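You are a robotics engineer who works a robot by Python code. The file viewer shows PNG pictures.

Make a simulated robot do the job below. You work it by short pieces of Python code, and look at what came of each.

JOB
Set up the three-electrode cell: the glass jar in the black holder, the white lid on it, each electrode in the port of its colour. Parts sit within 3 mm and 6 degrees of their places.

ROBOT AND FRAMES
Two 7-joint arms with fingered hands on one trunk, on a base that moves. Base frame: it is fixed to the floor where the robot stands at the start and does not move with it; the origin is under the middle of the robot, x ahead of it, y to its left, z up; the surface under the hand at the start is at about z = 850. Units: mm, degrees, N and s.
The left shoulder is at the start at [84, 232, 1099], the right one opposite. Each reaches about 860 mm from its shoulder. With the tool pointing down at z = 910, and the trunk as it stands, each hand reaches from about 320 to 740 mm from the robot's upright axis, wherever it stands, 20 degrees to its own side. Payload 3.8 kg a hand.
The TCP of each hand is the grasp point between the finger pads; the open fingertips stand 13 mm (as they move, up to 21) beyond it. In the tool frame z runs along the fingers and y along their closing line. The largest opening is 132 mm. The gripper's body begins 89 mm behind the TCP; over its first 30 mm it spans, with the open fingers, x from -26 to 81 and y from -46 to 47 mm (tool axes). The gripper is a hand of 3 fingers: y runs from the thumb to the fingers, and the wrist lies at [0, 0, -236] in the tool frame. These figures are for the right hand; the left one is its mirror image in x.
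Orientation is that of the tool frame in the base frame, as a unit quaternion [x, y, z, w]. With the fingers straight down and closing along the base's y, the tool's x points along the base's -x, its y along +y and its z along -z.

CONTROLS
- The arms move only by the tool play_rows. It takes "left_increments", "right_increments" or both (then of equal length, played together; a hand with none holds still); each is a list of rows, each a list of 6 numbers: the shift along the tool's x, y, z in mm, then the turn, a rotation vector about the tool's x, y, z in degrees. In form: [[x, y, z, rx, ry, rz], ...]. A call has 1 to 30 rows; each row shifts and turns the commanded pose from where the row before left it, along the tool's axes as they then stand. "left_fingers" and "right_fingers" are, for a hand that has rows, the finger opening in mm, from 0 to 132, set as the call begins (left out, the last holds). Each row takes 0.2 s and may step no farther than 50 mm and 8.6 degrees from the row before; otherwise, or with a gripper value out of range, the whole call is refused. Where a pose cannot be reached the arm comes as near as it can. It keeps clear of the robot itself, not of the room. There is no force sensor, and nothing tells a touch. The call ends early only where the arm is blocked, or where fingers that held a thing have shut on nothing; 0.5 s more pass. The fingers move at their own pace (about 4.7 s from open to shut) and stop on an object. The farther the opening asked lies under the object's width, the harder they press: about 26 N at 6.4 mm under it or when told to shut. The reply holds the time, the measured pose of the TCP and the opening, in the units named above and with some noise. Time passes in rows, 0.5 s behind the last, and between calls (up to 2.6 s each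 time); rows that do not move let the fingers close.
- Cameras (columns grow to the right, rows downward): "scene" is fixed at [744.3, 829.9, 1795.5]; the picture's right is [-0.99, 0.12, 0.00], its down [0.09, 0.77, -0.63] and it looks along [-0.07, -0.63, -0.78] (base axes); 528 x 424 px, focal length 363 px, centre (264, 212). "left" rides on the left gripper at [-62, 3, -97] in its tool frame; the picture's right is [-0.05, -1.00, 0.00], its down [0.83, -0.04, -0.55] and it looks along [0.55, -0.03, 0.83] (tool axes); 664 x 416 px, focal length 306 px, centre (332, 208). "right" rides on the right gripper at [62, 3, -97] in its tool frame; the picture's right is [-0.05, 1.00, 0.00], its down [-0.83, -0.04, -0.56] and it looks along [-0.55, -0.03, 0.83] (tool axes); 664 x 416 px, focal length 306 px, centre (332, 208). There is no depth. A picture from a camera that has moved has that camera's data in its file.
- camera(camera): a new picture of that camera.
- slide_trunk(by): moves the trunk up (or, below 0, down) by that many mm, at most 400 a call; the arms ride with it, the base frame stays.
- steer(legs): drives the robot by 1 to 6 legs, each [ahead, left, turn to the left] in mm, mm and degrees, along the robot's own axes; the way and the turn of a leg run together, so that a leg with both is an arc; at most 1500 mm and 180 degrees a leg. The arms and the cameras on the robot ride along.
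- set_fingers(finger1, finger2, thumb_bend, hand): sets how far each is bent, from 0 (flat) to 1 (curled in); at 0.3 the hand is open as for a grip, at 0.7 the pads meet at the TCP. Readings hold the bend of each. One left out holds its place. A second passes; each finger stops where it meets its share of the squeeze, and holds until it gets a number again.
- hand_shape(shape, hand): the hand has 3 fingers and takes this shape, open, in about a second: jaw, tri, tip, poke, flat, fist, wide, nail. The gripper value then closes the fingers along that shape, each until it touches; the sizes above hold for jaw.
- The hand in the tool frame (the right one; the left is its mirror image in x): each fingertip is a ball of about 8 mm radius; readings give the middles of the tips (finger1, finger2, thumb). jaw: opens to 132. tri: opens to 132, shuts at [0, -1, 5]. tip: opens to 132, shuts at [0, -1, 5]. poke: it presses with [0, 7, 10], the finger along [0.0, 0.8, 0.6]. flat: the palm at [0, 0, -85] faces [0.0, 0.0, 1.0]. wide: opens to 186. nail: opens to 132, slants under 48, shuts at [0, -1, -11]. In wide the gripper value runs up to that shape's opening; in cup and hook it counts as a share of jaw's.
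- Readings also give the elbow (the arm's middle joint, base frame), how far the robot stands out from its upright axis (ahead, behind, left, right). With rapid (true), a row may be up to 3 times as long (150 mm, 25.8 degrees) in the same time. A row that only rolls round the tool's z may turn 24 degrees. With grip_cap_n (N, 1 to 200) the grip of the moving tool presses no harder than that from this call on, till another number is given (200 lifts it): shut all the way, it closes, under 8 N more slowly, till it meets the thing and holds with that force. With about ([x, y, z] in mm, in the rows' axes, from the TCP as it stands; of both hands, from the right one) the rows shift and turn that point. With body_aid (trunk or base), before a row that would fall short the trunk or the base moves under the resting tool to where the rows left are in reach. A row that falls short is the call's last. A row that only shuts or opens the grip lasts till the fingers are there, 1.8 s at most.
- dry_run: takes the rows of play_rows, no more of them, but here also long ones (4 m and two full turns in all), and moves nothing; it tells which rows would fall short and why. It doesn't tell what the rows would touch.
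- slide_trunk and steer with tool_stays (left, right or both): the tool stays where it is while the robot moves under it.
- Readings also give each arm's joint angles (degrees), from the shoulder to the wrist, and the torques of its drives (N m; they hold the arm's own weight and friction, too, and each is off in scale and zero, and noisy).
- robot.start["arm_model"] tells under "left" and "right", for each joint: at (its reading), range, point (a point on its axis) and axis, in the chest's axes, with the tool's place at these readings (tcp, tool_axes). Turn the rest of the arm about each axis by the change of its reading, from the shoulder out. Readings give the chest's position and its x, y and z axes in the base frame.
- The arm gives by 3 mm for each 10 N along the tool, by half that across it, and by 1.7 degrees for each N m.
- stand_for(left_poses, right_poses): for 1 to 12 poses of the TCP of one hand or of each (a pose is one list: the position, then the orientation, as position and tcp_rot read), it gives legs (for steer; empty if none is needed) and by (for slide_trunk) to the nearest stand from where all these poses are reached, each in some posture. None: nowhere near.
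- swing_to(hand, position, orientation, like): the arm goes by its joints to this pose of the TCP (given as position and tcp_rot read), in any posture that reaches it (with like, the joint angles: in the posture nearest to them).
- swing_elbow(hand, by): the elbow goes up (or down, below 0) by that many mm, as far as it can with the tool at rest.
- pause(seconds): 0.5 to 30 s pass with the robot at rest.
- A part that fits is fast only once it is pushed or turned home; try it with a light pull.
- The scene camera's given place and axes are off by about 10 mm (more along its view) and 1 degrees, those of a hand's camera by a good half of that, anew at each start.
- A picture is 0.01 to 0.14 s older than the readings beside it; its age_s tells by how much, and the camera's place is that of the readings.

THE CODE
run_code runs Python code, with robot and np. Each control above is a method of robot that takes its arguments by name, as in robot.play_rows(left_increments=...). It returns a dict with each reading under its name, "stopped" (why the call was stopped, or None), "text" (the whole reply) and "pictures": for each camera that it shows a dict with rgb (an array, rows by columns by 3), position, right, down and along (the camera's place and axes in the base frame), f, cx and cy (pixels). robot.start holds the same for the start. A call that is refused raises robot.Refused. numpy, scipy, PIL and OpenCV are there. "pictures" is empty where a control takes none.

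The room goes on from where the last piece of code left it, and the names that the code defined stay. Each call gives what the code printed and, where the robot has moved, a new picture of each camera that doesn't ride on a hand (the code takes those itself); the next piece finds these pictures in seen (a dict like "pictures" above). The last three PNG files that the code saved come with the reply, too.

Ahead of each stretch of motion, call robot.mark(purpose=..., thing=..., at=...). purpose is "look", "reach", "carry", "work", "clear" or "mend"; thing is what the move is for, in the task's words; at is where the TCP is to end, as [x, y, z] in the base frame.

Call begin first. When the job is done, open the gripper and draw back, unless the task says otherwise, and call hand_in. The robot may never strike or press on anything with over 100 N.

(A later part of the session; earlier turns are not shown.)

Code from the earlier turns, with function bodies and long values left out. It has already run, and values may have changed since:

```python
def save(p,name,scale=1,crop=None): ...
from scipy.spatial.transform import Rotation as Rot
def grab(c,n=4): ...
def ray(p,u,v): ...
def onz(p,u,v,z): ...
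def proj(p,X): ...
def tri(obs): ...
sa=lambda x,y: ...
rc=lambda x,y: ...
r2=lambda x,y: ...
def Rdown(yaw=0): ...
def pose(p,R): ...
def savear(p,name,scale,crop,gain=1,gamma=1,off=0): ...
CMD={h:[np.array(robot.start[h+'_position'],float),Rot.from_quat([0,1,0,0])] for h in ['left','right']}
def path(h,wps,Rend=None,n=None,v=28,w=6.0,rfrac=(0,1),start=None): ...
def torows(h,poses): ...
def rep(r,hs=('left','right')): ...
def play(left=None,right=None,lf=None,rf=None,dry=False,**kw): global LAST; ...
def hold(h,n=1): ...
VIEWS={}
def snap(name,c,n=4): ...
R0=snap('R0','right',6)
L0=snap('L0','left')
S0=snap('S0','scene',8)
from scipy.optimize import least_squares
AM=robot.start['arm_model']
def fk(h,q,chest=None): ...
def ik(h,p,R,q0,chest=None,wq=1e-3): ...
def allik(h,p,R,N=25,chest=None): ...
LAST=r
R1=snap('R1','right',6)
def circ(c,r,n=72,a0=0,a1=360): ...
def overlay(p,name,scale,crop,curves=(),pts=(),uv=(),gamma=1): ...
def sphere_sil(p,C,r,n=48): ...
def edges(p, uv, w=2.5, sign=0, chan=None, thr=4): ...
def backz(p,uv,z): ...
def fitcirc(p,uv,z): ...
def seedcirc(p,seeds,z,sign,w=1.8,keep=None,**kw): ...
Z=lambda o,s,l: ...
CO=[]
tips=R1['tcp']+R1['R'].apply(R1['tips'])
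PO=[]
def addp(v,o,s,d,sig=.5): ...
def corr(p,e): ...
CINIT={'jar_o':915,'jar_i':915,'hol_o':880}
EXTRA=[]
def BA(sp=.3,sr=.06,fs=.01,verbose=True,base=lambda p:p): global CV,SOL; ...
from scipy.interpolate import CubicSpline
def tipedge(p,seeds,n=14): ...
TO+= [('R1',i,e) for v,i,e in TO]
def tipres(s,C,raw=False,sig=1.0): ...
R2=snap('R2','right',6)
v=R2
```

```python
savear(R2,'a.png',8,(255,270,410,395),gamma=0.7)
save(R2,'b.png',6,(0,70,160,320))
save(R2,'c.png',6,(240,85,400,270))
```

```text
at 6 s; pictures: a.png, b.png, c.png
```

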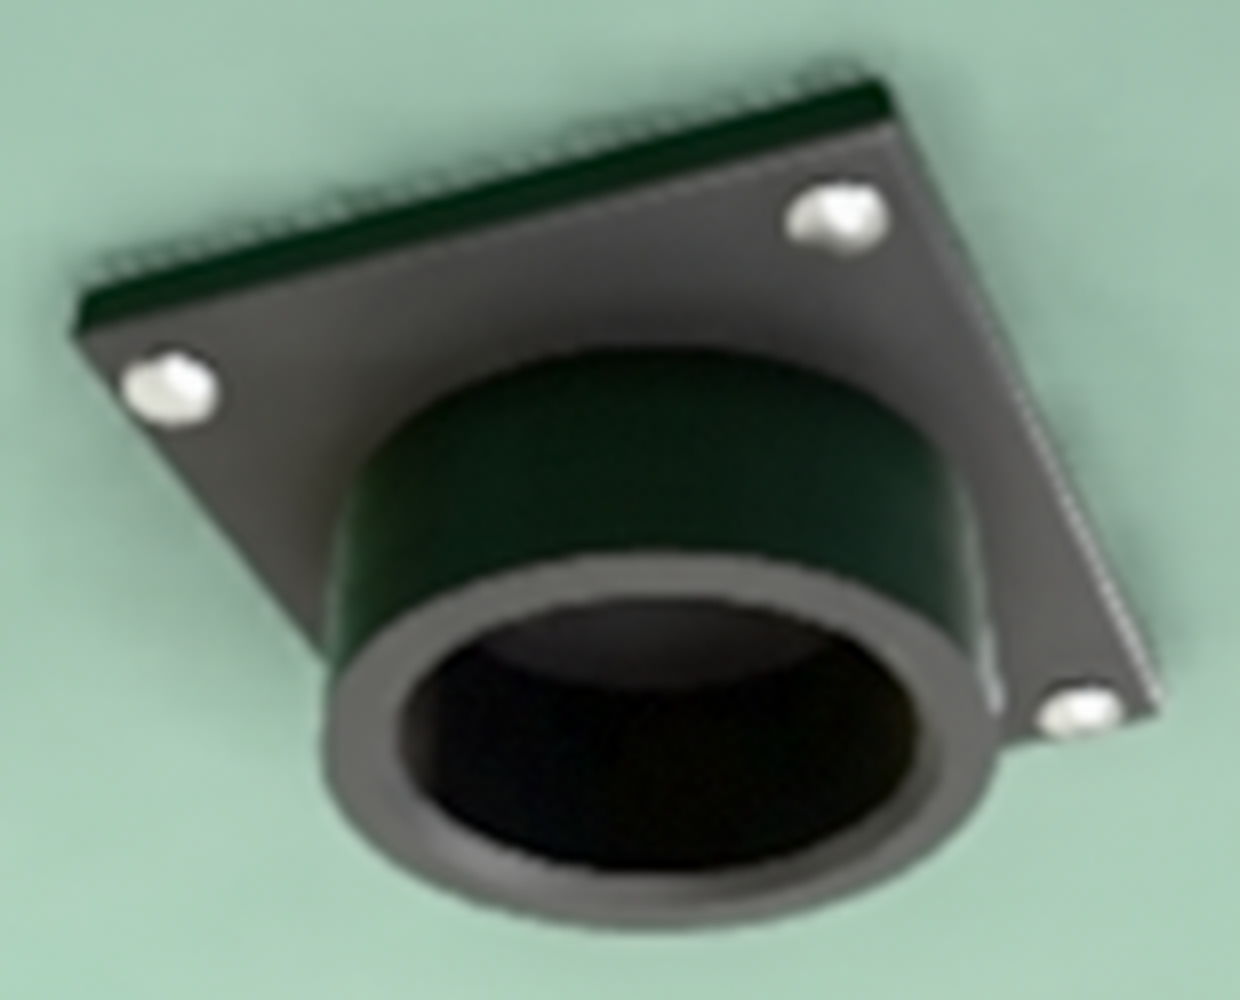

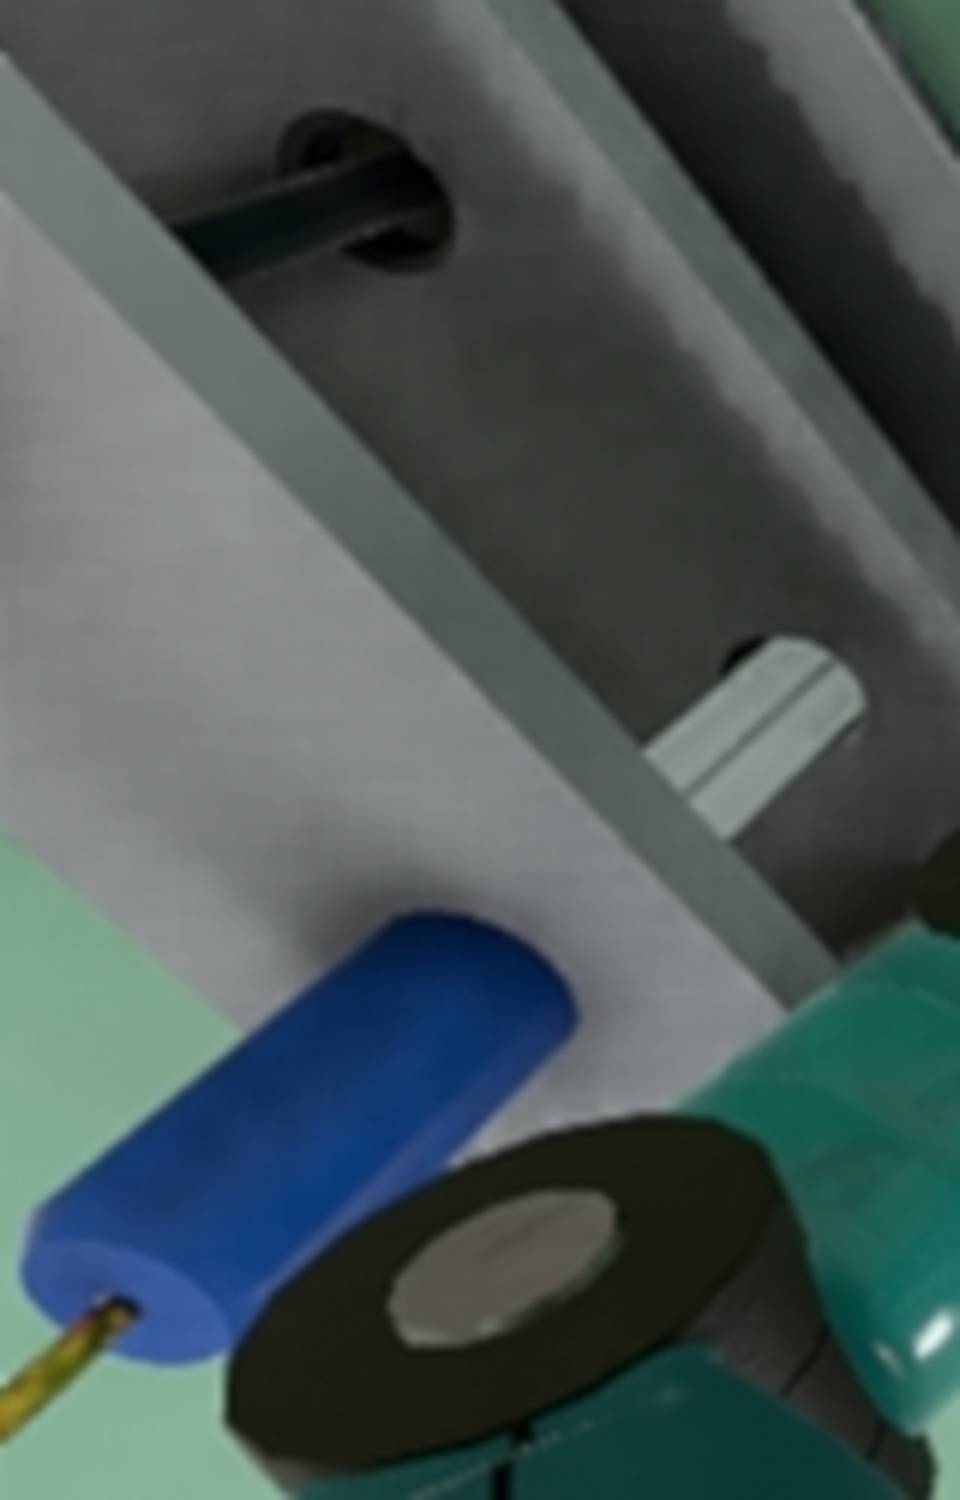

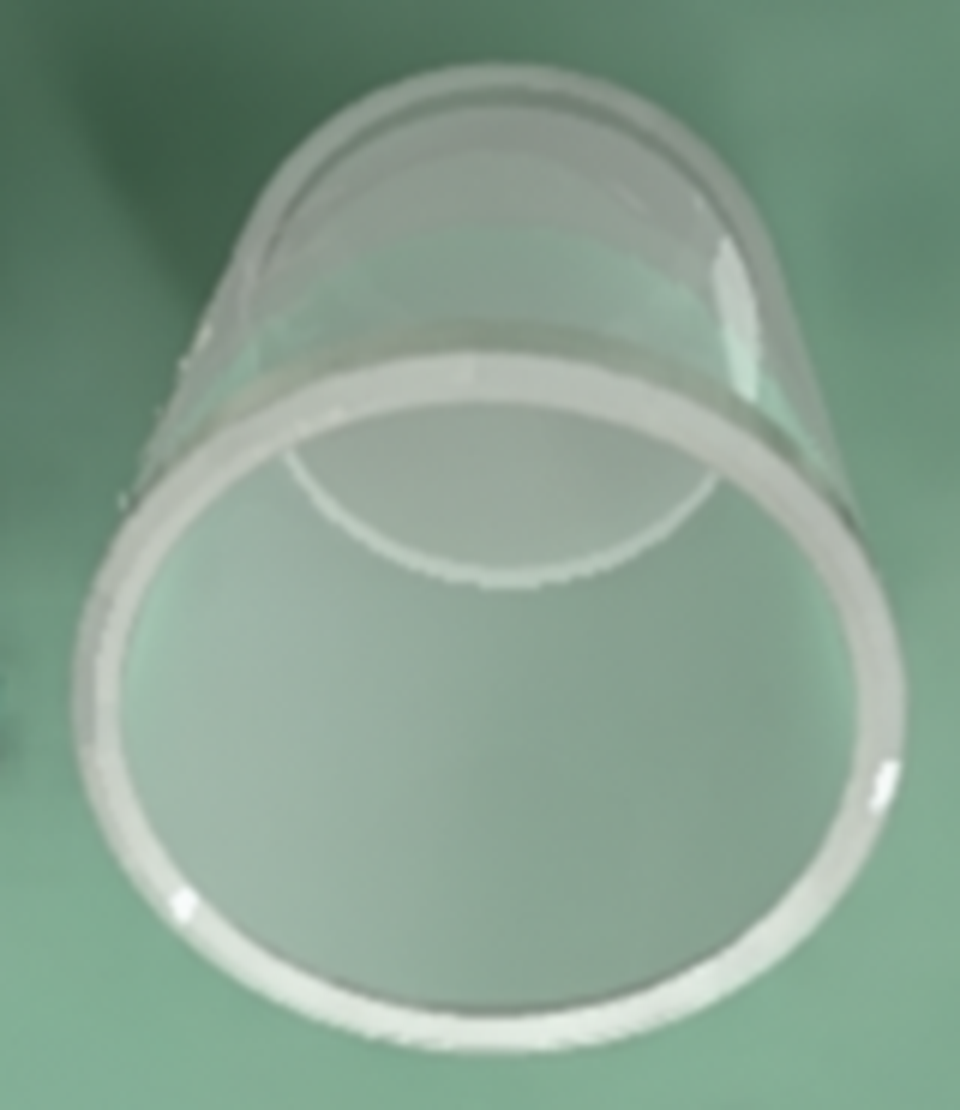

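```python
def cc(name): 
    p=VIEWS[name];return corr(p,SOL['m_'+p['cam']])
c2=cc('R2')
addp('R2',(255,270),8,{'h1':(171,389),'h2':(838,218),'h4':(1080,712),'hc2':(882,72),'hc1':(83,292)})
addp('R2',(0,70),6,{'cap_b':(122,1305)})
CO.append(('R2','jar_o',seedcirc(c2,Z((240,85),6,[(72,700),(907,710),(490,1053),(490,350)]),920,-1,keep=lambda e:e[:,1]>190)))
CO.append(('R2','jar_i',seedcirc(c2,Z((240,85),6,[(120,700),(858,710),(490,1016),(490,402)]),920,1)))
CO.append(('R2','hol_o',seedcirc(c2,Z((255,270),8,[(322,745),(1000,740),(670,549),(660,934)]),882,0,thr=6)))
TO.append(('R2',0,tipedge(R2,Z((0,0),2,[(826,345),(821,326),(830,305),(848,294),(865,292)]))))
TO.append(('R2',1,tipedge(R2,Z((0,0),2,[(817,445),(811,426),(818,405),(835,395),(848,394)]))))
TO.append(('R2',2,tipedge(R2,Z((0,0),2,[(440,360),(458,367),(473,382),(478,402),(475,417)]))))
def tipres(s,C,raw=False,sig=1.0):
    out=[]
    for v,i,e in TO:
        if v not in C: continue
        p=corr(NOM[C[v]['cam']],s['m_'+C[v]['cam']]);c=C[v]['tips'][i]-p['position']
        d=p['along']+np.outer((e[:,0]-p['cx'])/p['f'],p['right'])+np.outer((e[:,1]-p['cy'])/p['f'],p['down']);d/=np.linalg.norm(d,axis=1)[:,None]
        out.append(np.linalg.norm(np.cross(d,c),axis=1))
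    if raw: return out
    a=np.concatenate(out);return np.r_[(a-a.mean())/sig,(a.mean()-8)/.5]
def setnom():
    global NOM
    NOM={}
    vs=[v for v in VIEWS.values() if v['cam']!='scene']
    for h in ['left','right']:
        mir=lambda v:np.array([1 if v['cam']==h else -1,1,1])
        n={'f':305.9,'cx':332.,'cy':208.,'position':np.mean([v['R'].inv().apply(v['position']-v['tcp'])*mir(v) for v in vs],0)}
        print(h,n['position'].round(2))
        nom=np.array([62 if h=='right' else -62,3,-97.]);n['position']=np.clip(n['position'],nom-.5,nom+.5)
        for k in ['right','down','along']: n[k]=np.mean([v['R'].inv().apply(v[k]) for v in vs if v['cam']==h],0)
        NOM[h]=n
setnom();EXTRA[1]=tipres
def base_tcp(p,wt=1):
    if p['cam']=='scene': return p
    q=dict(p);n=NOM[p['cam']]
    q['position']=wt*(p['tcp']+p['R'].apply(n['position']))+(1-wt)*p['position']
    for k in ['right','down','along']: q[k]=wt*p['R'].apply(n[k])+(1-wt)*p[k]
    return q
BA(sp=.5,verbose=['m_r','v_R','jar','hol','hc','cap','rt'])
BA(sp=.5,base=base_tcp,verbose=['m_r','v_R','jar','hol','hc'])
BA(sp=.5,fs=2,base=lambda p:base_tcp(p,.5),verbose=['m_r','v_R','jar','hol','hc'])
for a in tipres(SOL,CV,True): print(a.round(1))
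```

```text
circle [ 429.63 -257.65   27.86] med 0.06 44
circle [ 429.49 -257.98   24.72] med 0.05 72
circle [520.63 -99.82  35.85] med 0.15 72
left [-61.62   3.62 -96.94]
right [ 61.62   3.62 -96.94]
cost 62.7
m_right [ 2.88  1.13 -8.94  0.21  0.21 -0.09  0.  ] +- [0.4 0.4 0.6 0.1 0.1 0.1 0. ]
v_R0 [ 0.19  0.24  0.17 -0.01  0.   -0.  ] +- [0.4 0.4 0.5 0.1 0.1 0.1]
v_R1 [-0.24 -0.2  -0.73 -0.   -0.02 -0.01] +- [0.4 0.4 0.4 0.1 0.1 0.1]
v_R2 [ 0.42 -0.05  0.48  0.02  0.01  0.  ] +- [0.4 0.4 0.5 0.1 0.1 0.1]
cap_b [ 517.08 -302.53  952.58] +- [1.1 0.5 1.1]
cap_r [ 506.96 -346.43  953.32] +- [3.2 0.9 3.8]
hc1 [ 548.64 -165.77  854.56] +- [1.4 1.3 1.8]
hc2 [ 462.98 -148.43  854.53] +- [0.9 1.3 1.8]
rt1 [ 506.19 -269.01  923.29] +- [1.9 0.8 2.6]
rt2 [ 540.87 -275.58  923.29] +- [2.3 0.8 2.6]
jar_o [ 427.91 -258.82  923.54   26.95] +- [0.5 0.5 1.1 0.2]
jar_i [ 427.86 -258.92  923.53   23.71] +- [0.5 0.5 1.1 0.1]
hol_o [ 516.46 -105.07  885.57   34.78] +- [1.  1.3 1.4 0.2]
bad []
cost 61.8
m_right [ 2.78  1.05 -8.85  0.18  0.23 -0.07  0.  ] +- [0.4 0.4 0.6 0.1 0.1 0.1 0. ]
v_R0 [-0.1   0.16  0.01 -0.   -0.02  0.  ] +- [0.4 0.4 0.5 0.1 0.1 0.1]
v_R1 [ 0.41  0.11 -0.01 -0.02  0.01 -0.02] +- [0.4 0.4 0.4 0.1 0.1 0.1]
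v_R2 [-0.21 -0.15  0.1   0.03  0.    0.01] +- [0.4 0.4 0.4 0.1 0.1 0.1]
hc1 [ 549.22 -165.53  853.4 ] +- [1.4 1.2 1.8]
hc2 [ 463.19 -148.12  853.36] +- [0.9 1.3 1.8]
jar_o [ 428.07 -258.9   922.29   27.13] +- [0.5 0.5 1.  0.1]
jar_i [ 428.01 -259.    922.29   23.87] +- [0.5 0.5 1.  0.1]
hol_o [ 516.9  -104.59  884.56   34.95] +- [1.  1.3 1.3 0.2]
bad []
cost 60.9
m_right [ 2.82  1.05 -9.41  0.17  0.22 -0.08  0.4 ] +- [0.4 0.4 0.9 0.1 0.1 0.1 0.5]
v_R0 [ 0.03  0.24  0.05 -0.01 -0.01 -0.  ] +- [0.4 0.4 0.5 0.1 0.1 0.1]
v_R1 [ 0.08 -0.12 -0.3  -0.   -0.01 -0.01] +- [0.4 0.4 0.4 0.1 0.1 0.1]
v_R2 [ 0.1  -0.04  0.31  0.01  0.    0.01] +- [0.4 0.4 0.4 0.1 0.1 0.1]
hc1 [ 548.16 -166.28  854.75] +- [1.7 1.5 2.1]
hc2 [ 462.85 -148.98  854.71] +- [0.9 1.6 2.1]
jar_o [ 427.89 -259.01  923.34   26.94] +- [0.5 0.5 1.2 0.2]
jar_i [ 427.83 -259.12  923.33   23.7 ] +- [0.5 0.5 1.2 0.2]
hol_o [ 516.21 -105.65  885.51   34.66] +- [1.2 1.7 1.5 0.3]
bad []
[7.5 7.4 7.3 7.3 7.4 7.3 7.3 7.3 7.4 7.3 7.2 7.2 7.2 7. ]
[7.6 7.8 8.  8.1 8.1 8.1 8.1 8.1 8.1 8.1 8.2 8.2 8.3 8.3]
[7.8 7.7 7.6 7.6 7.3 7.3 7.3 7.2 7.3 7.2 7.2 7.2 7.3 7.7]
[7.5 7.4 7.3 7.3 7.4 7.3 7.3 7.3 7.4 7.3 7.2 7.2 7.2 7. ]
[7.6 7.8 8.  8.1 8.1 8.1 8.1 8.1 8.1 8.1 8.2 8.2 8.3 8.3]
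[7.8 7.7 7.6 7.6 7.3 7.3 7.3 7.2 7.3 7.2 7.2 7.2 7.3 7.7]
[7.8 7.7 7.6 7.7 7.6 7.6 7.4 7.3 7.4 7.2 7.3 7.2 7.  6.9]
[7.3 7.3 7.1 7.  7.  7.  6.9 6.9 6.9 7.  7.  7.  7.  7.2]
[8.2 8.  7.9 7.9 7.9 7.8 7.8 7.8 7.8 7.9 7.9 7.8 7.8 8.3]
at 6 s; pictures: none, as the robot has not moved
```

```python
robot.mark(purpose='reach',thing='glass jar',at=[428.6,-259,910])
pp=path('right',[[428.6,-259,910]],n=1)
r=play(right=pp+[pp[-1]]*4,rf=40,grip_cap_n=15)
R3=snap('R3','right',6);save(R3,'a.png',2)
```

```text
t 7.6 stopped None base [1.9, -3.2, -0.5] chest [39.8, -1.8, 1081.9]
right [ 427.4 -257.9  910.6] err [-1.2  1.1  0.6] rot err [0.  0.  0.1] grip 47.8
  tips [[11.6, 31.5, 4.5], [-12.0, 31.0, 5.1], [1.2, -31.4, 2.9]] 
  q [122.1, 89.1, -89.2, 123.3, -76.0, 81.7, 88.8] tq [11.38, 2.7, 5.77, -1.42, 0.01, 0.07, -0.01] elbow [253.6, -496.8, 1183.2]
at 8 s; pictures: scene, a.png
```

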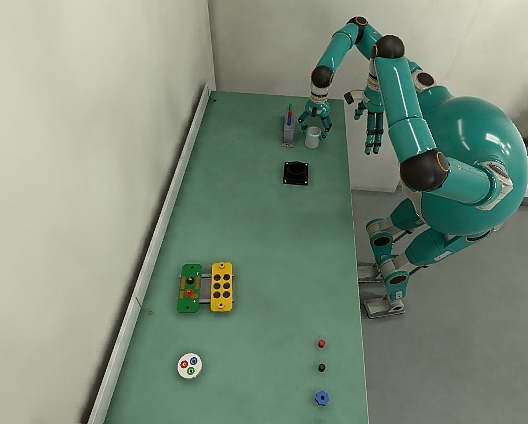

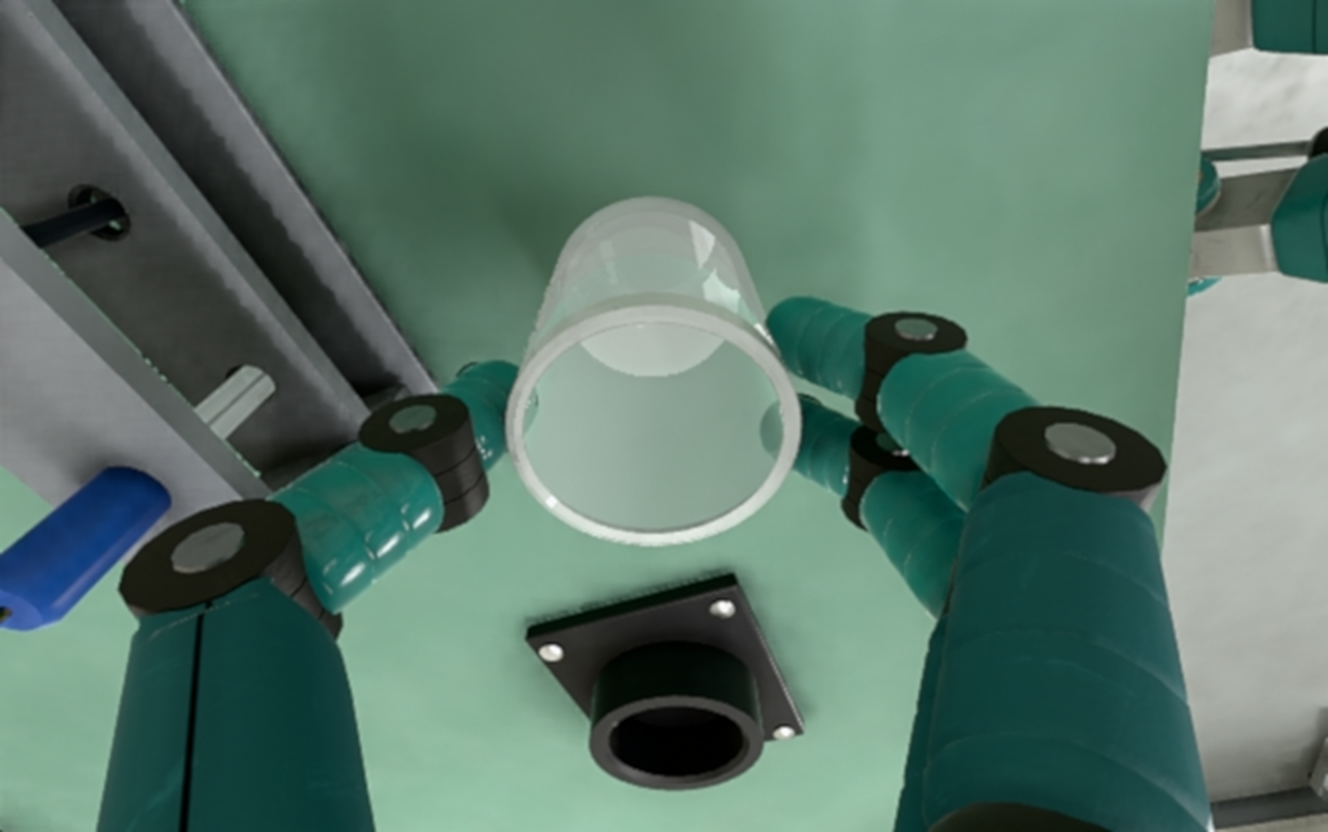

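```python
robot.mark(purpose='carry',thing='glass jar',at=[518,-105,916])
pp=path('right',[[428.6,-259,935],[440,-240,962],[505,-128,968],[518,-105,958]],n=13)
play(right=pp,dry=True)
r=play(right=pp)
R4=snap('R4','right',6);save(R4,'a.png',2);savear(R4,'b.png',5,(220,50,440,290),gamma=.7)
```

```text
every row is in reach
right fingertips at the last pose, as now bent (base frame): [[485.0, -100.0, 953.0], [497.0, -79.0, 953.0], [545.0, -120.0, 955.0]]
t 10.6 stopped None base [1.9, -3.2, -0.5] chest [39.7, -1.8, 1082.3]
right [ 517.9 -104.   958.2] err [-0.1  1.   0.2] rot err [0.  0.  0.1] grip 47.1
  tips [[11.6, 31.5, 4.5], [-12.0, 31.0, 5.1], [1.2, -31.4, 2.9]] 
  q [128.3, 57.5, -85.6, 95.1, -71.7, 87.9, 94.4] tq [16.4, 4.05, 6.33, -1.21, -0.03, -0.01, 0.03] elbow [363.5, -364.3, 1195.0]
at 11 s; pictures: scene, a.png, b.png
```

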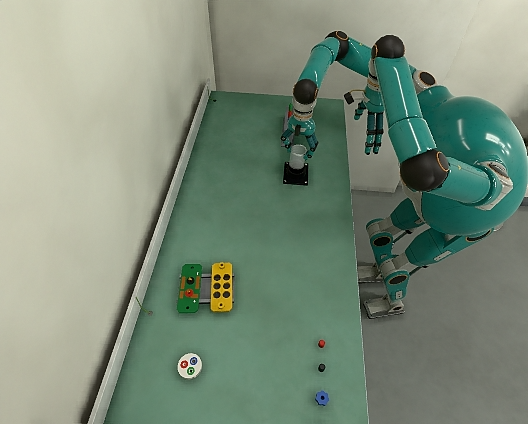

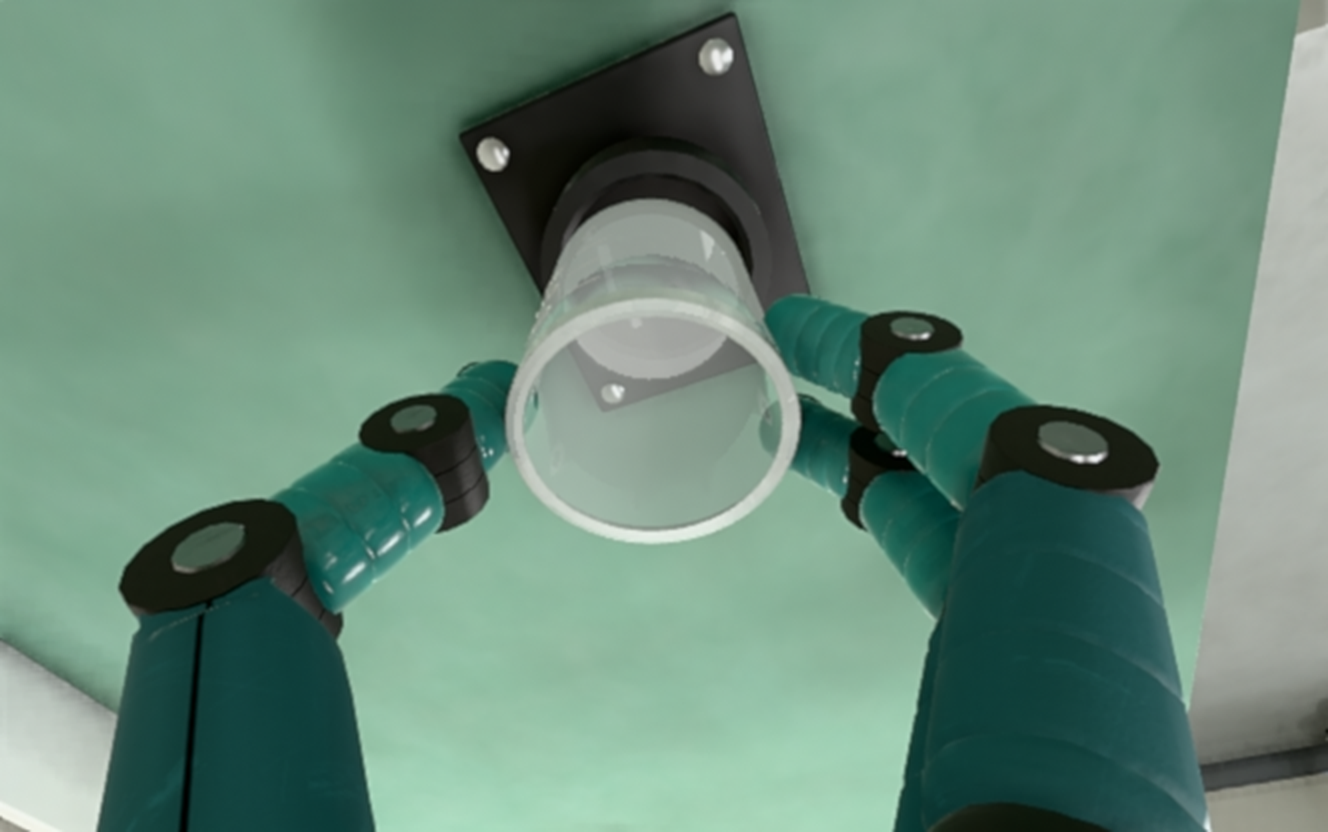

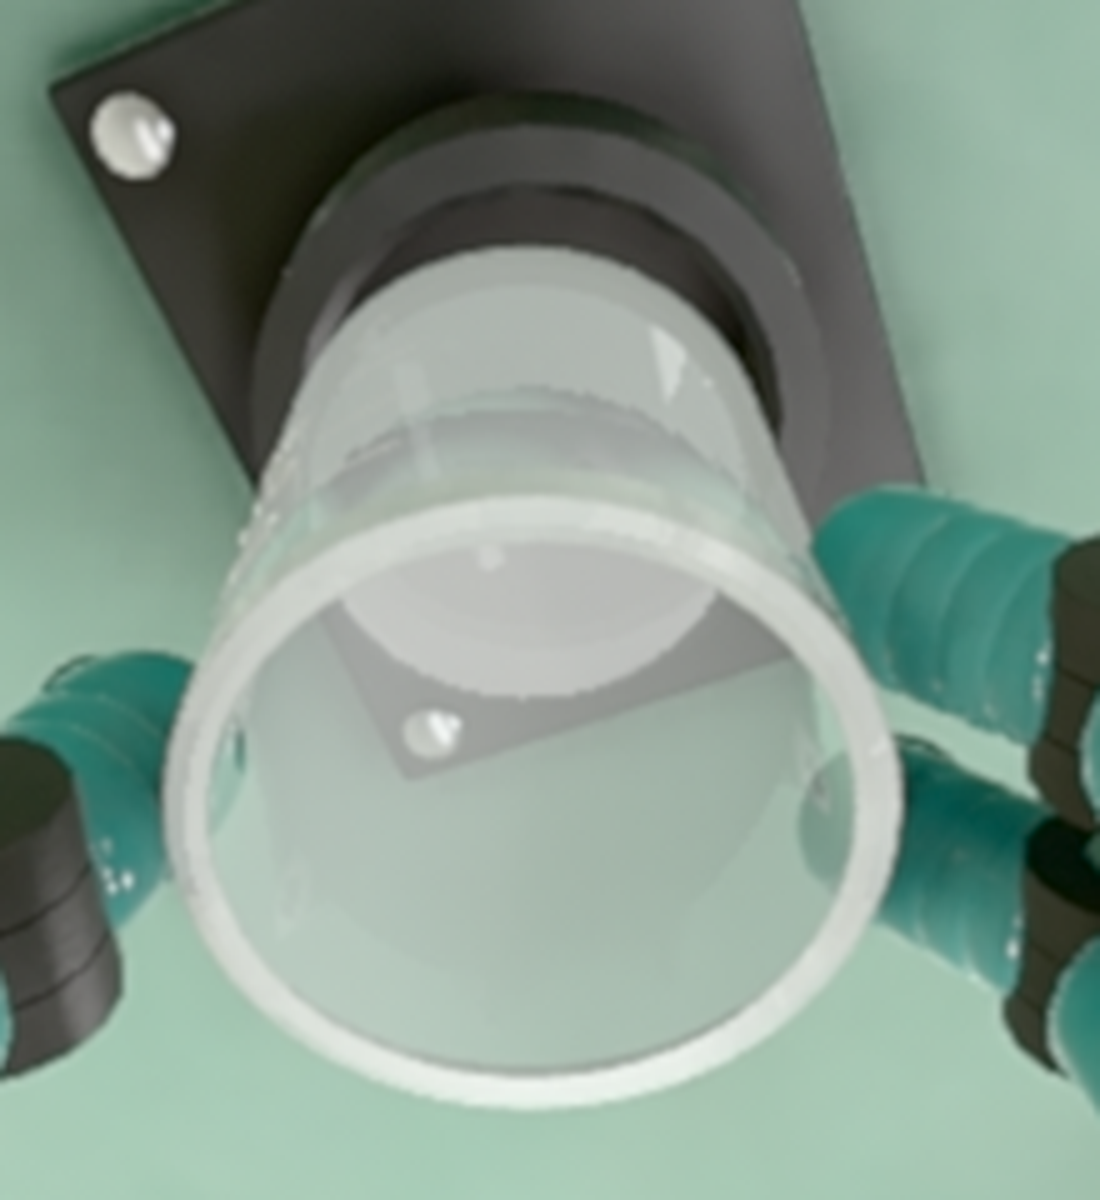

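```python
addp('R4',(220,50),5,{'h1':(133,135),'h3':(432,734)})
addp('R4',(0,0),2,{'h2':(716,57)})
addp('S0',(260,90),10,{'h3':(253,910)})
c4=cc('R4')
CO.append(('R4','hol_o',seedcirc(c4,Z((220,50),5,[(252,400),(350,195),(540,124),(740,200),(828,390)]),884,0,thr=1.5,keep=lambda e:e[:,1]<130,w=1.5)))
CINIT['jar_b']=852
CO.append(('R2','jar_b',tipedge(R2,Z((240,85),6,[(275,178),(350,105),(500,62),(650,102),(735,182)]),24)))
CO.append(('R1','jar_b',tipedge(R1,Z((270,60),8,[(230,250),(320,140),(460,95),(600,133),(700,245)]),24)))
CO.append(('R0','jar_b',tipedge(R0,Z((210,115),5,[(703,195),(735,122),(830,76),(900,100),(935,140)]),24)))
EXTRA.append(lambda s,C:np.r_[(s['jar_o'][:2]-s['jar_b'][:2])/.15,(s['h3'][2]-s['h2'][2])/.2,(s['hol_o'][:2]-(s['h2'][:2]+s['h3'][:2])/2)/.3,(s['jar_b'][2]-s['hc1'][2])/1])
setnom();B5=lambda p:base_tcp(p,.5)
BA(sp=.4,base=B5,verbose=['m_r','v_R','jar','h'])
def circ3(c,n,r,N=72):
    n=np.array(n,float);n/=np.linalg.norm(n);e1=np.cross([0,1,0],n);e1/=np.linalg.norm(e1);e2=np.cross(n,e1);t=np.linspace(0,2*np.pi,N)
    return np.array(c)+r*(np.outer(np.cos(t),e1)+np.outer(np.sin(t),e2))
def cres(p,e,c,n,r):
    d=p['along']+np.outer((e[:,0]-p['cx'])/p['f'],p['right'])+np.outer((e[:,1]-p['cy'])/p['f'],p['down'])
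    k=((c-p['position'])@n)/(d@n);X=p['position']+d*k[:,None];return (np.linalg.norm(X-c,axis=1)-r)*p['f']/k
c4=CV['R4']
eo=seedcirc(c4,Z((220,50),5,[(165,810),(903,810),(535,1109),(535,494)]),970,0,keep=lambda e:e[:,1]>200)
ei=seedcirc(c4,Z((220,50),5,[(207,810),(857,810),(535,1076),(535,540)]),970,1)
eb=tipedge(R4,Z((220,50),5,[(335,330),(420,268),(530,245),(650,277),(735,360)]),24)
JH=SOL['jar_o'][2]-SOL['jar_b'][2]
def f(x):
    n=np.r_[x[3:5],1];n/=np.linalg.norm(n)
    return np.r_[cres(c4,eo,x[:3]+n*JH,n,SOL['jar_o'][3]),cres(c4,ei,x[:3]+n*JH,n,SOL['jar_i'][3]),cres(c4,eb,x[:3],n,SOL['jar_b'][3])]
s=least_squares(f,[517,-104,900,0,0],loss='soft_l1',f_scale=.5);print(JH,s.x[:3].round(2),np.degrees(s.x[3:]).round(2),np.median(abs(s.fun)))
n=np.r_[s.x[3:5],1]
overlay(c4,'b.png',5,(220,50,440,290),curves=[circ3(s.x[:3],n,SOL['jar_b'][3]),circ3(s.x[:3]+n*JH,n,SOL['jar_o'][3]),circ(SOL['hol_o'][:3],SOL['hol_o'][3])],gamma=.7)
```

```text
circle [ 518.43 -102.83   35.  ] med 0.08 33
left [-61.98   3.15 -97.06]
right [ 61.98   3.15 -97.06]
cost 69.2
m_right [ 2.93  1.27 -8.63  0.25  0.31 -0.1  -0.  ] +- [0.3 0.4 0.6 0.1 0.1 0.1 0. ]
v_R0 [ 0.05  0.09 -0.07 -0.01  0.    0.  ] +- [0.3 0.3 0.4 0.1 0.1 0.1]
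v_R1 [-0.04  0.08 -0.29 -0.06 -0.01 -0.02] +- [0.3 0.3 0.3 0.1 0.  0.1]
v_R2 [ 0.08 -0.01  0.5   0.06 -0.    0.  ] +- [0.3 0.3 0.3 0.1 0.  0. ]
v_R4 [-0.03 -0.18 -0.09  0.02 -0.   -0.  ] +- [0.3 0.4 0.4 0.1 0.1 0.1]
h1 [ 543.66 -155.18  861.2 ] +- [0.6 0.5 0.9]
h2 [ 472.84 -140.6   861.19] +- [0.4 0.5 0.9]
h3 [562.58 -64.75 861.2 ] +- [0.7 0.8 0.9]
h4 [491.69 -50.38 861.18] +- [0.6 0.8 0.9]
hc1 [ 549.37 -164.73  853.07] +- [1.  0.9 1.3]
hc2 [ 463.3  -147.27  853.01] +- [0.6 0.9 1.3]
jar_o [ 428.31 -258.26  921.97   27.2 ] +- [0.3 0.3 0.8 0.1]
jar_i [ 428.25 -258.38  921.97   23.93] +- [0.3 0.3 0.8 0.1]
hol_o [ 517.64 -102.72  883.42   35.14] +- [0.5 0.6 0.9 0.1]
jar_b [ 428.34 -258.26  853.61   26.94] +- [0.4 0.4 1.2 0.2]
bad []
circle [ 517.61 -103.02   27.17] med 0.15 44
circle [ 517.34 -103.42   24.15] med 0.11 71
68.36211068408386 [ 518.81 -103.32  901.94] [-1.5 -0.2] 0.20299897791002025
at 11 s; pictures: b.png
```

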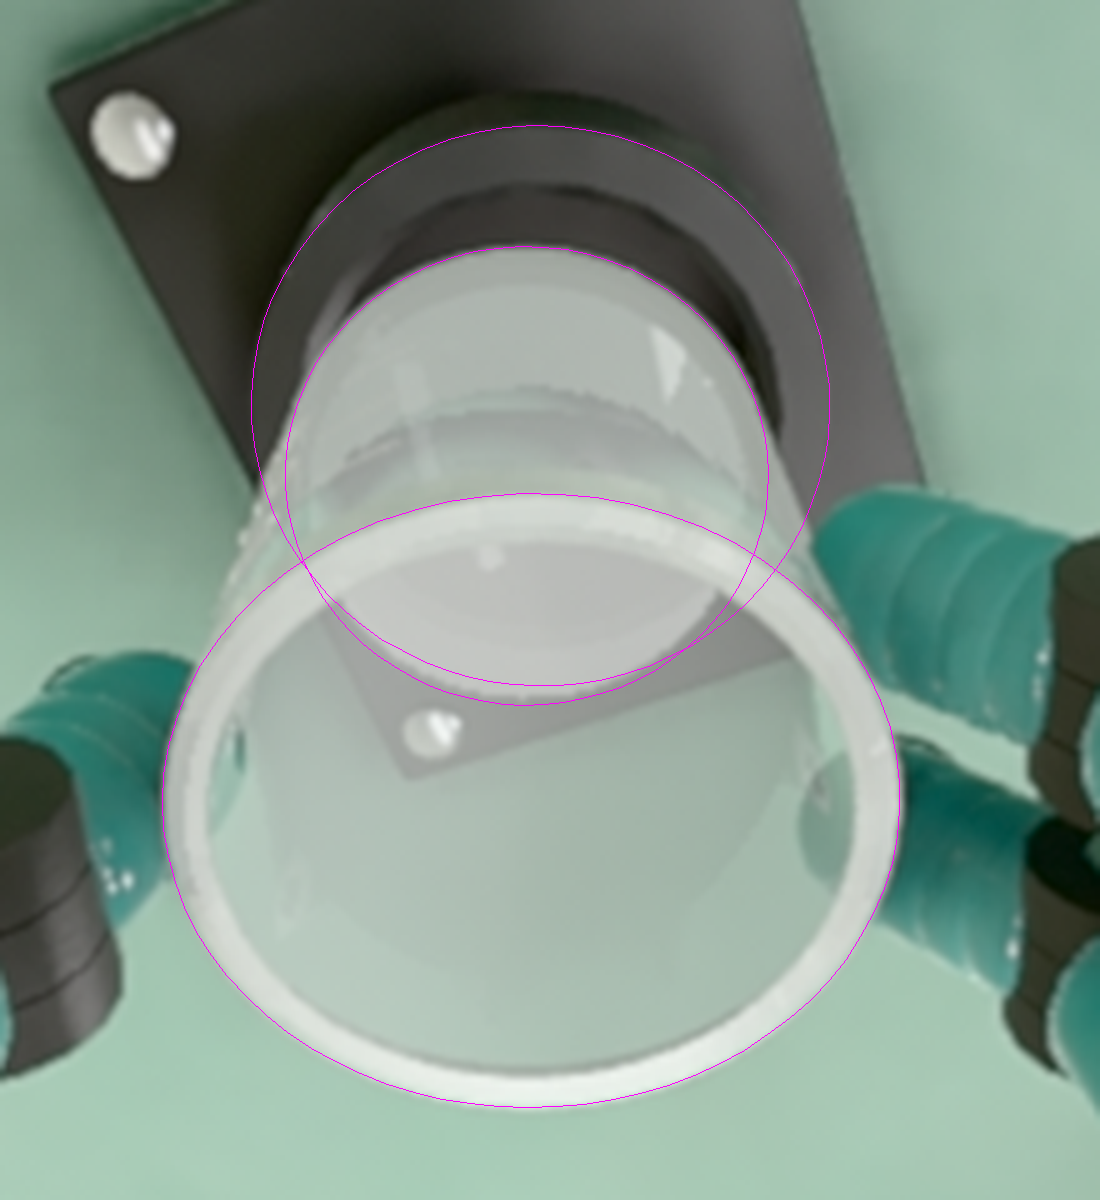

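```python
H=SOL['hol_o'][:2].copy()
for v,uv in [('R1',Z((270,210),9,[(600,713)])),('R2',Z((255,270),8,[(660,692)]))]:
    print([(z,round(np.linalg.norm(backz(CV[v],uv,z)[0][0,:2]-H),1)) for z in [853,856,858,860,862]])
for v,uv in [('R1',Z((270,210),9,[(600,345)])),('R2',Z((255,270),8,[(660,344)]))]:
    print([(z,round(np.linalg.norm(backz(CV[v],uv,z)[0][0,:2]-H),1)) for z in [853,856,858,860,862]])
def align(h,pt,n,target):
    n=np.array(n,float)/np.linalg.norm(n);dR=Rot.from_rotvec(np.cross(n,[0,0,1]))
    return np.array(target,float)+dR.apply(CMD[h][0]-pt),dR*CMD[h][1]
p,R=align('right',s.x[:3],n,[H[0],H[1],890]);print(p)
a=path('right',[p],R,n=3);b=path('right',[p-[0,0,27]],n=5,start=a[-1])
r=play(right=a+b)
R5=snap('R5','right',6);savear(R5,'b.png',5,(200,20,460,290),gamma=.7)
```

```text
[(853, np.float64(35.8)), (856, np.float64(32.4)), (858, np.float64(30.1)), (860, np.float64(27.9)), (862, np.float64(25.6))]
[(853, np.float64(39.4)), (856, np.float64(34.3)), (858, np.float64(31.0)), (860, np.float64(27.6)), (862, np.float64(24.2))]
[(853, np.float64(28.9)), (856, np.float64(31.5)), (858, np.float64(33.2)), (860, np.float64(35.0)), (862, np.float64(36.7))]
[(853, np.float64(26.3)), (856, np.float64(30.2)), (858, np.float64(32.8)), (860, np.float64(35.4)), (862, np.float64(38.0))]
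[ 518.29991952 -104.20710678  946.06803667]
t 12.5 stopped None base [1.9, -3.2, -0.5] chest [39.7, -1.9, 1082.3]
right [ 518.8 -103.8  918.6] err [ 0.5  0.4 -0.5] rot err [ 0.12 -0.22  0.  ] grip 47.1
  tips [[11.6, 31.5, 4.5], [-12.0, 31.0, 5.1], [1.2, -31.4, 2.9]] 
  q [124.6, 56.3, -86.8, 95.7, -73.9, 85.0, 94.8] tq [17.04, 3.81, 6.32, -1.07, 0.09, -0.02, 0.01] elbow [369.4, -358.0, 1175.0]
at 13 s; pictures: scene, b.png
```

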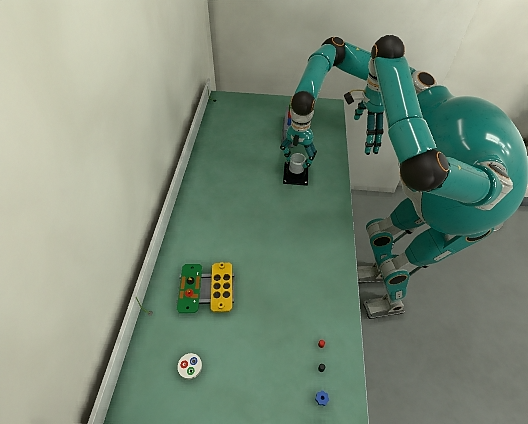

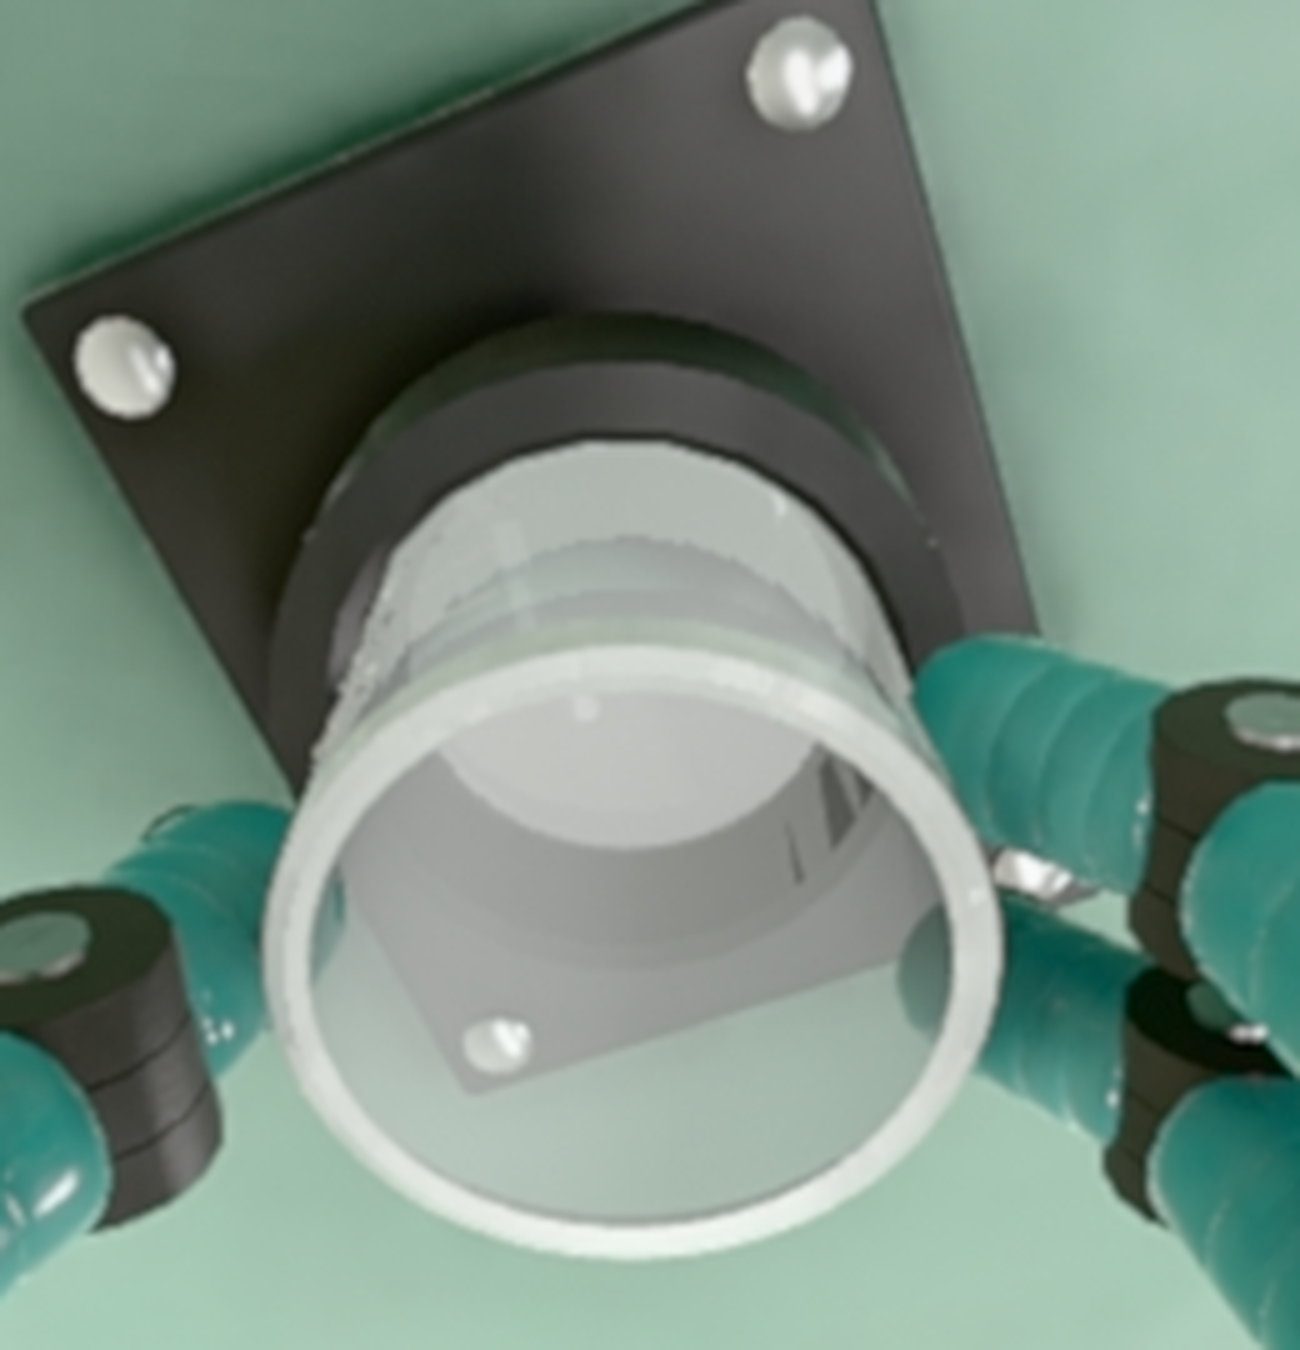

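```python
r=play(right=path('right',[CMD['right'][0]-[0,0,4.3]],n=2))
R6=snap('R6','right',6);savear(R6,'b.png',4,(200,20,460,290),gamma=.7)
c6=cc('R6')
for z in [928.4]:
    seedcirc(c6,Z((220,50),5,[(165,810),(903,810),(535,1109),(535,494)]),z,0,keep=lambda e:e[:,1]>200)
    seedcirc(c6,Z((220,50),5,[(207,810),(857,810),(535,1076),(535,540)]),z,1)
```

```text
t 13.3 stopped None base [1.9, -3.2, -0.5] chest [39.5, -1.8, 1081.9]
right [ 518.  -103.4  918.3] err [-0.3  0.8  3.5] rot err [ 0.22 -0.16  0.16] grip 47.1
  tips [[11.6, 31.5, 4.5], [-12.0, 31.0, 5.1], [1.2, -31.4, 2.9]] 
  q [125.4, 56.4, -88.2, 95.6, -73.3, 84.0, 94.5] tq [14.35, 2.72, 4.95, -1.1, 0.1, -0.09, -0.02] elbow [370.0, -359.1, 1183.1]
circle [ 517.09 -102.76   27.55] med 0.06 44
circle [ 517.15 -102.87   24.21] med 0.04 72
at 13 s; pictures: scene, b.png
```

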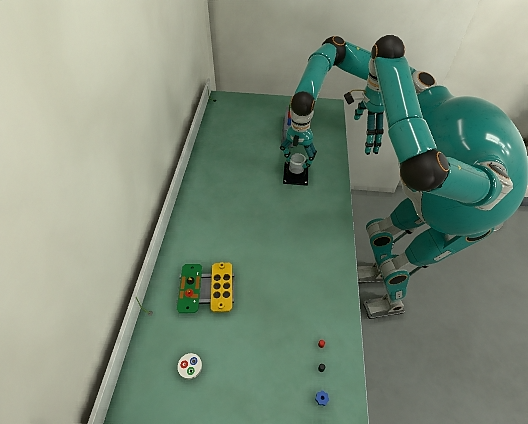

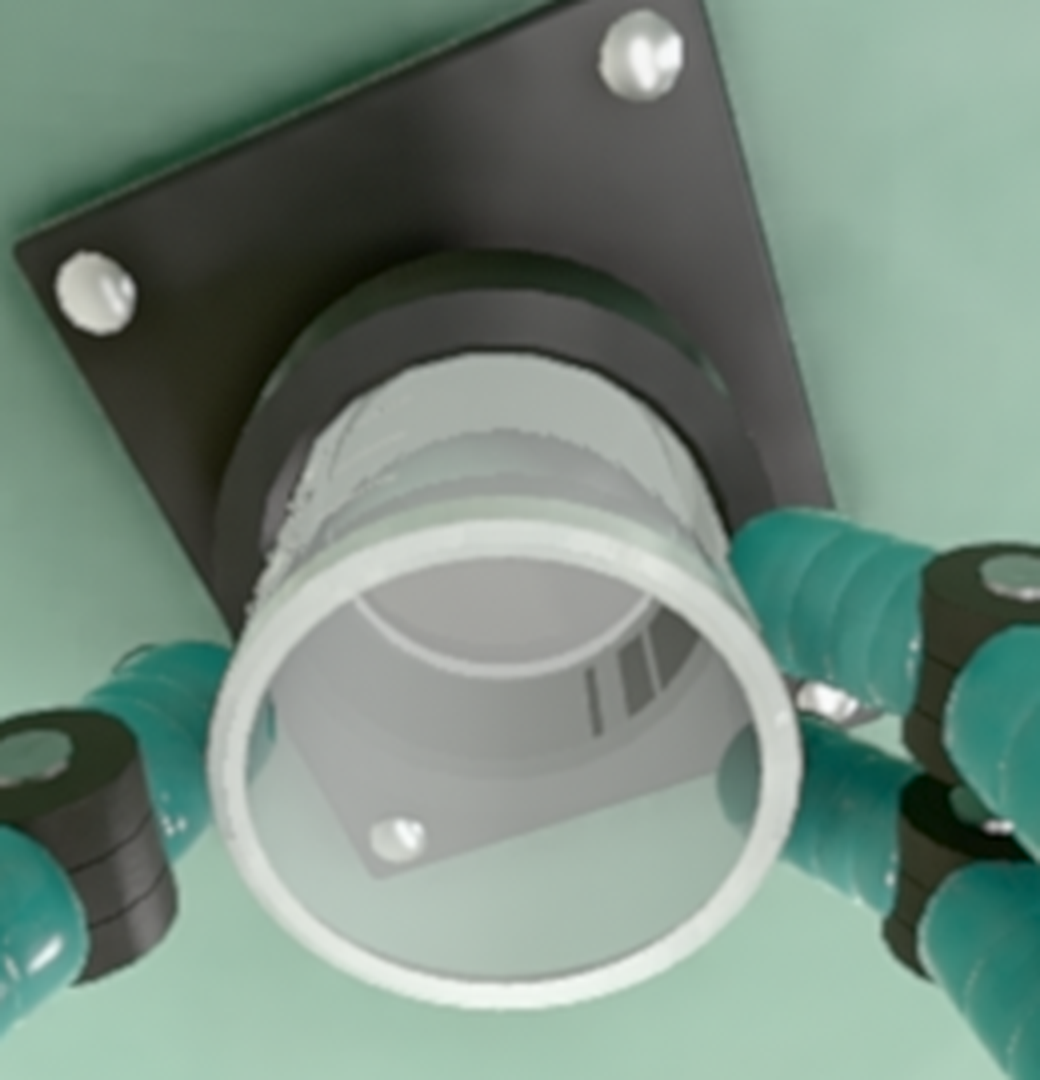

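```python
for u,v in [(733,603),(737,635),(808,628),(720,533),(720,563)]: print('S foot',onz(S0,u/2,v/2,20).round())
for u,v in [(600,208),(645,208),(703,212),(748,212)]: print('L foot',onz(L0,u/2,v/2,20).round())
print('knee',tri([(S0,797/2,558/2),(L0,573/2,300/2)]))
print('chest cam',tri([(S0,812/2,375/2),(L0,664/2,450/2)]))
print(LAST['stands out'])
lp=[pose([893,541,872],Rdown(0)),pose([893,541,960],Rdown(0)),pose([518,-103,945],Rdown(-60)),pose([518,-103,1000],Rdown(-60))]
rp=[pose([498,-391,945],Rdown(78)),pose([498,-391,1035],Rdown(78)),pose([518,-103,965],Rdown(78)),pose([518,-103,1055],Rdown(78))]
print(robot.stand_for(left_poses=lp,right_poses=rp)['text'])
print(robot.stand_for(left_poses=lp)['text'])
S1=snap('S1','scene');save(S1,'a.png',5,(330,90,528,330))
for h in ['left','right']:
    for q4 in [2,10,20,30,40,50,60]:
        q=np.array(AM[h]['at']);q[3]=q4;pts=fk(h,q)[2];print(h,q4,np.linalg.norm(pts[5]-pts[1]).round(),end='; ')
```

```text
S foot [111.  62.  20.]
S foot [127. 148.  20.]
S foot [-59. 152.  20.]
S foot [  86. -147.   20.]
S foot [112. -56.  20.]
L foot [101. 149.  20.]
L foot [106.  61.  20.]
L foot [104. -53.  20.]
L foot [ 109. -142.   20.]
knee (array([ 84.83397481, 152.71149056, 423.88532107]), [array([ 1.3, -0.3]), array([ 0.2, -1.9])])
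chest cam (array([148.25116853,  27.22046803, 863.90561783]), [array([ 0.2, -0.1]), array([-0. , -0.5])])
[585.0, 280.0, 379.0, 430.0]
legs: [[225.0, 150.0, 0.0], [0.0, 0.0, -15.0]]
by: 0.0
legs: [[225.0, 300.0, 0.0], [0.0, 0.0, -60.0]]
by: 0.0
left 2 621.0; left 10 623.0; left 20 621.0; left 30 614.0; left 40 603.0; left 50 587.0; left 60 567.0; right 2 621.0; right 10 623.0; right 20 621.0; right 30 614.0; right 40 603.0; right 50 587.0; right 60 567.0;
at 13 s; pictures: scene, a.png
```

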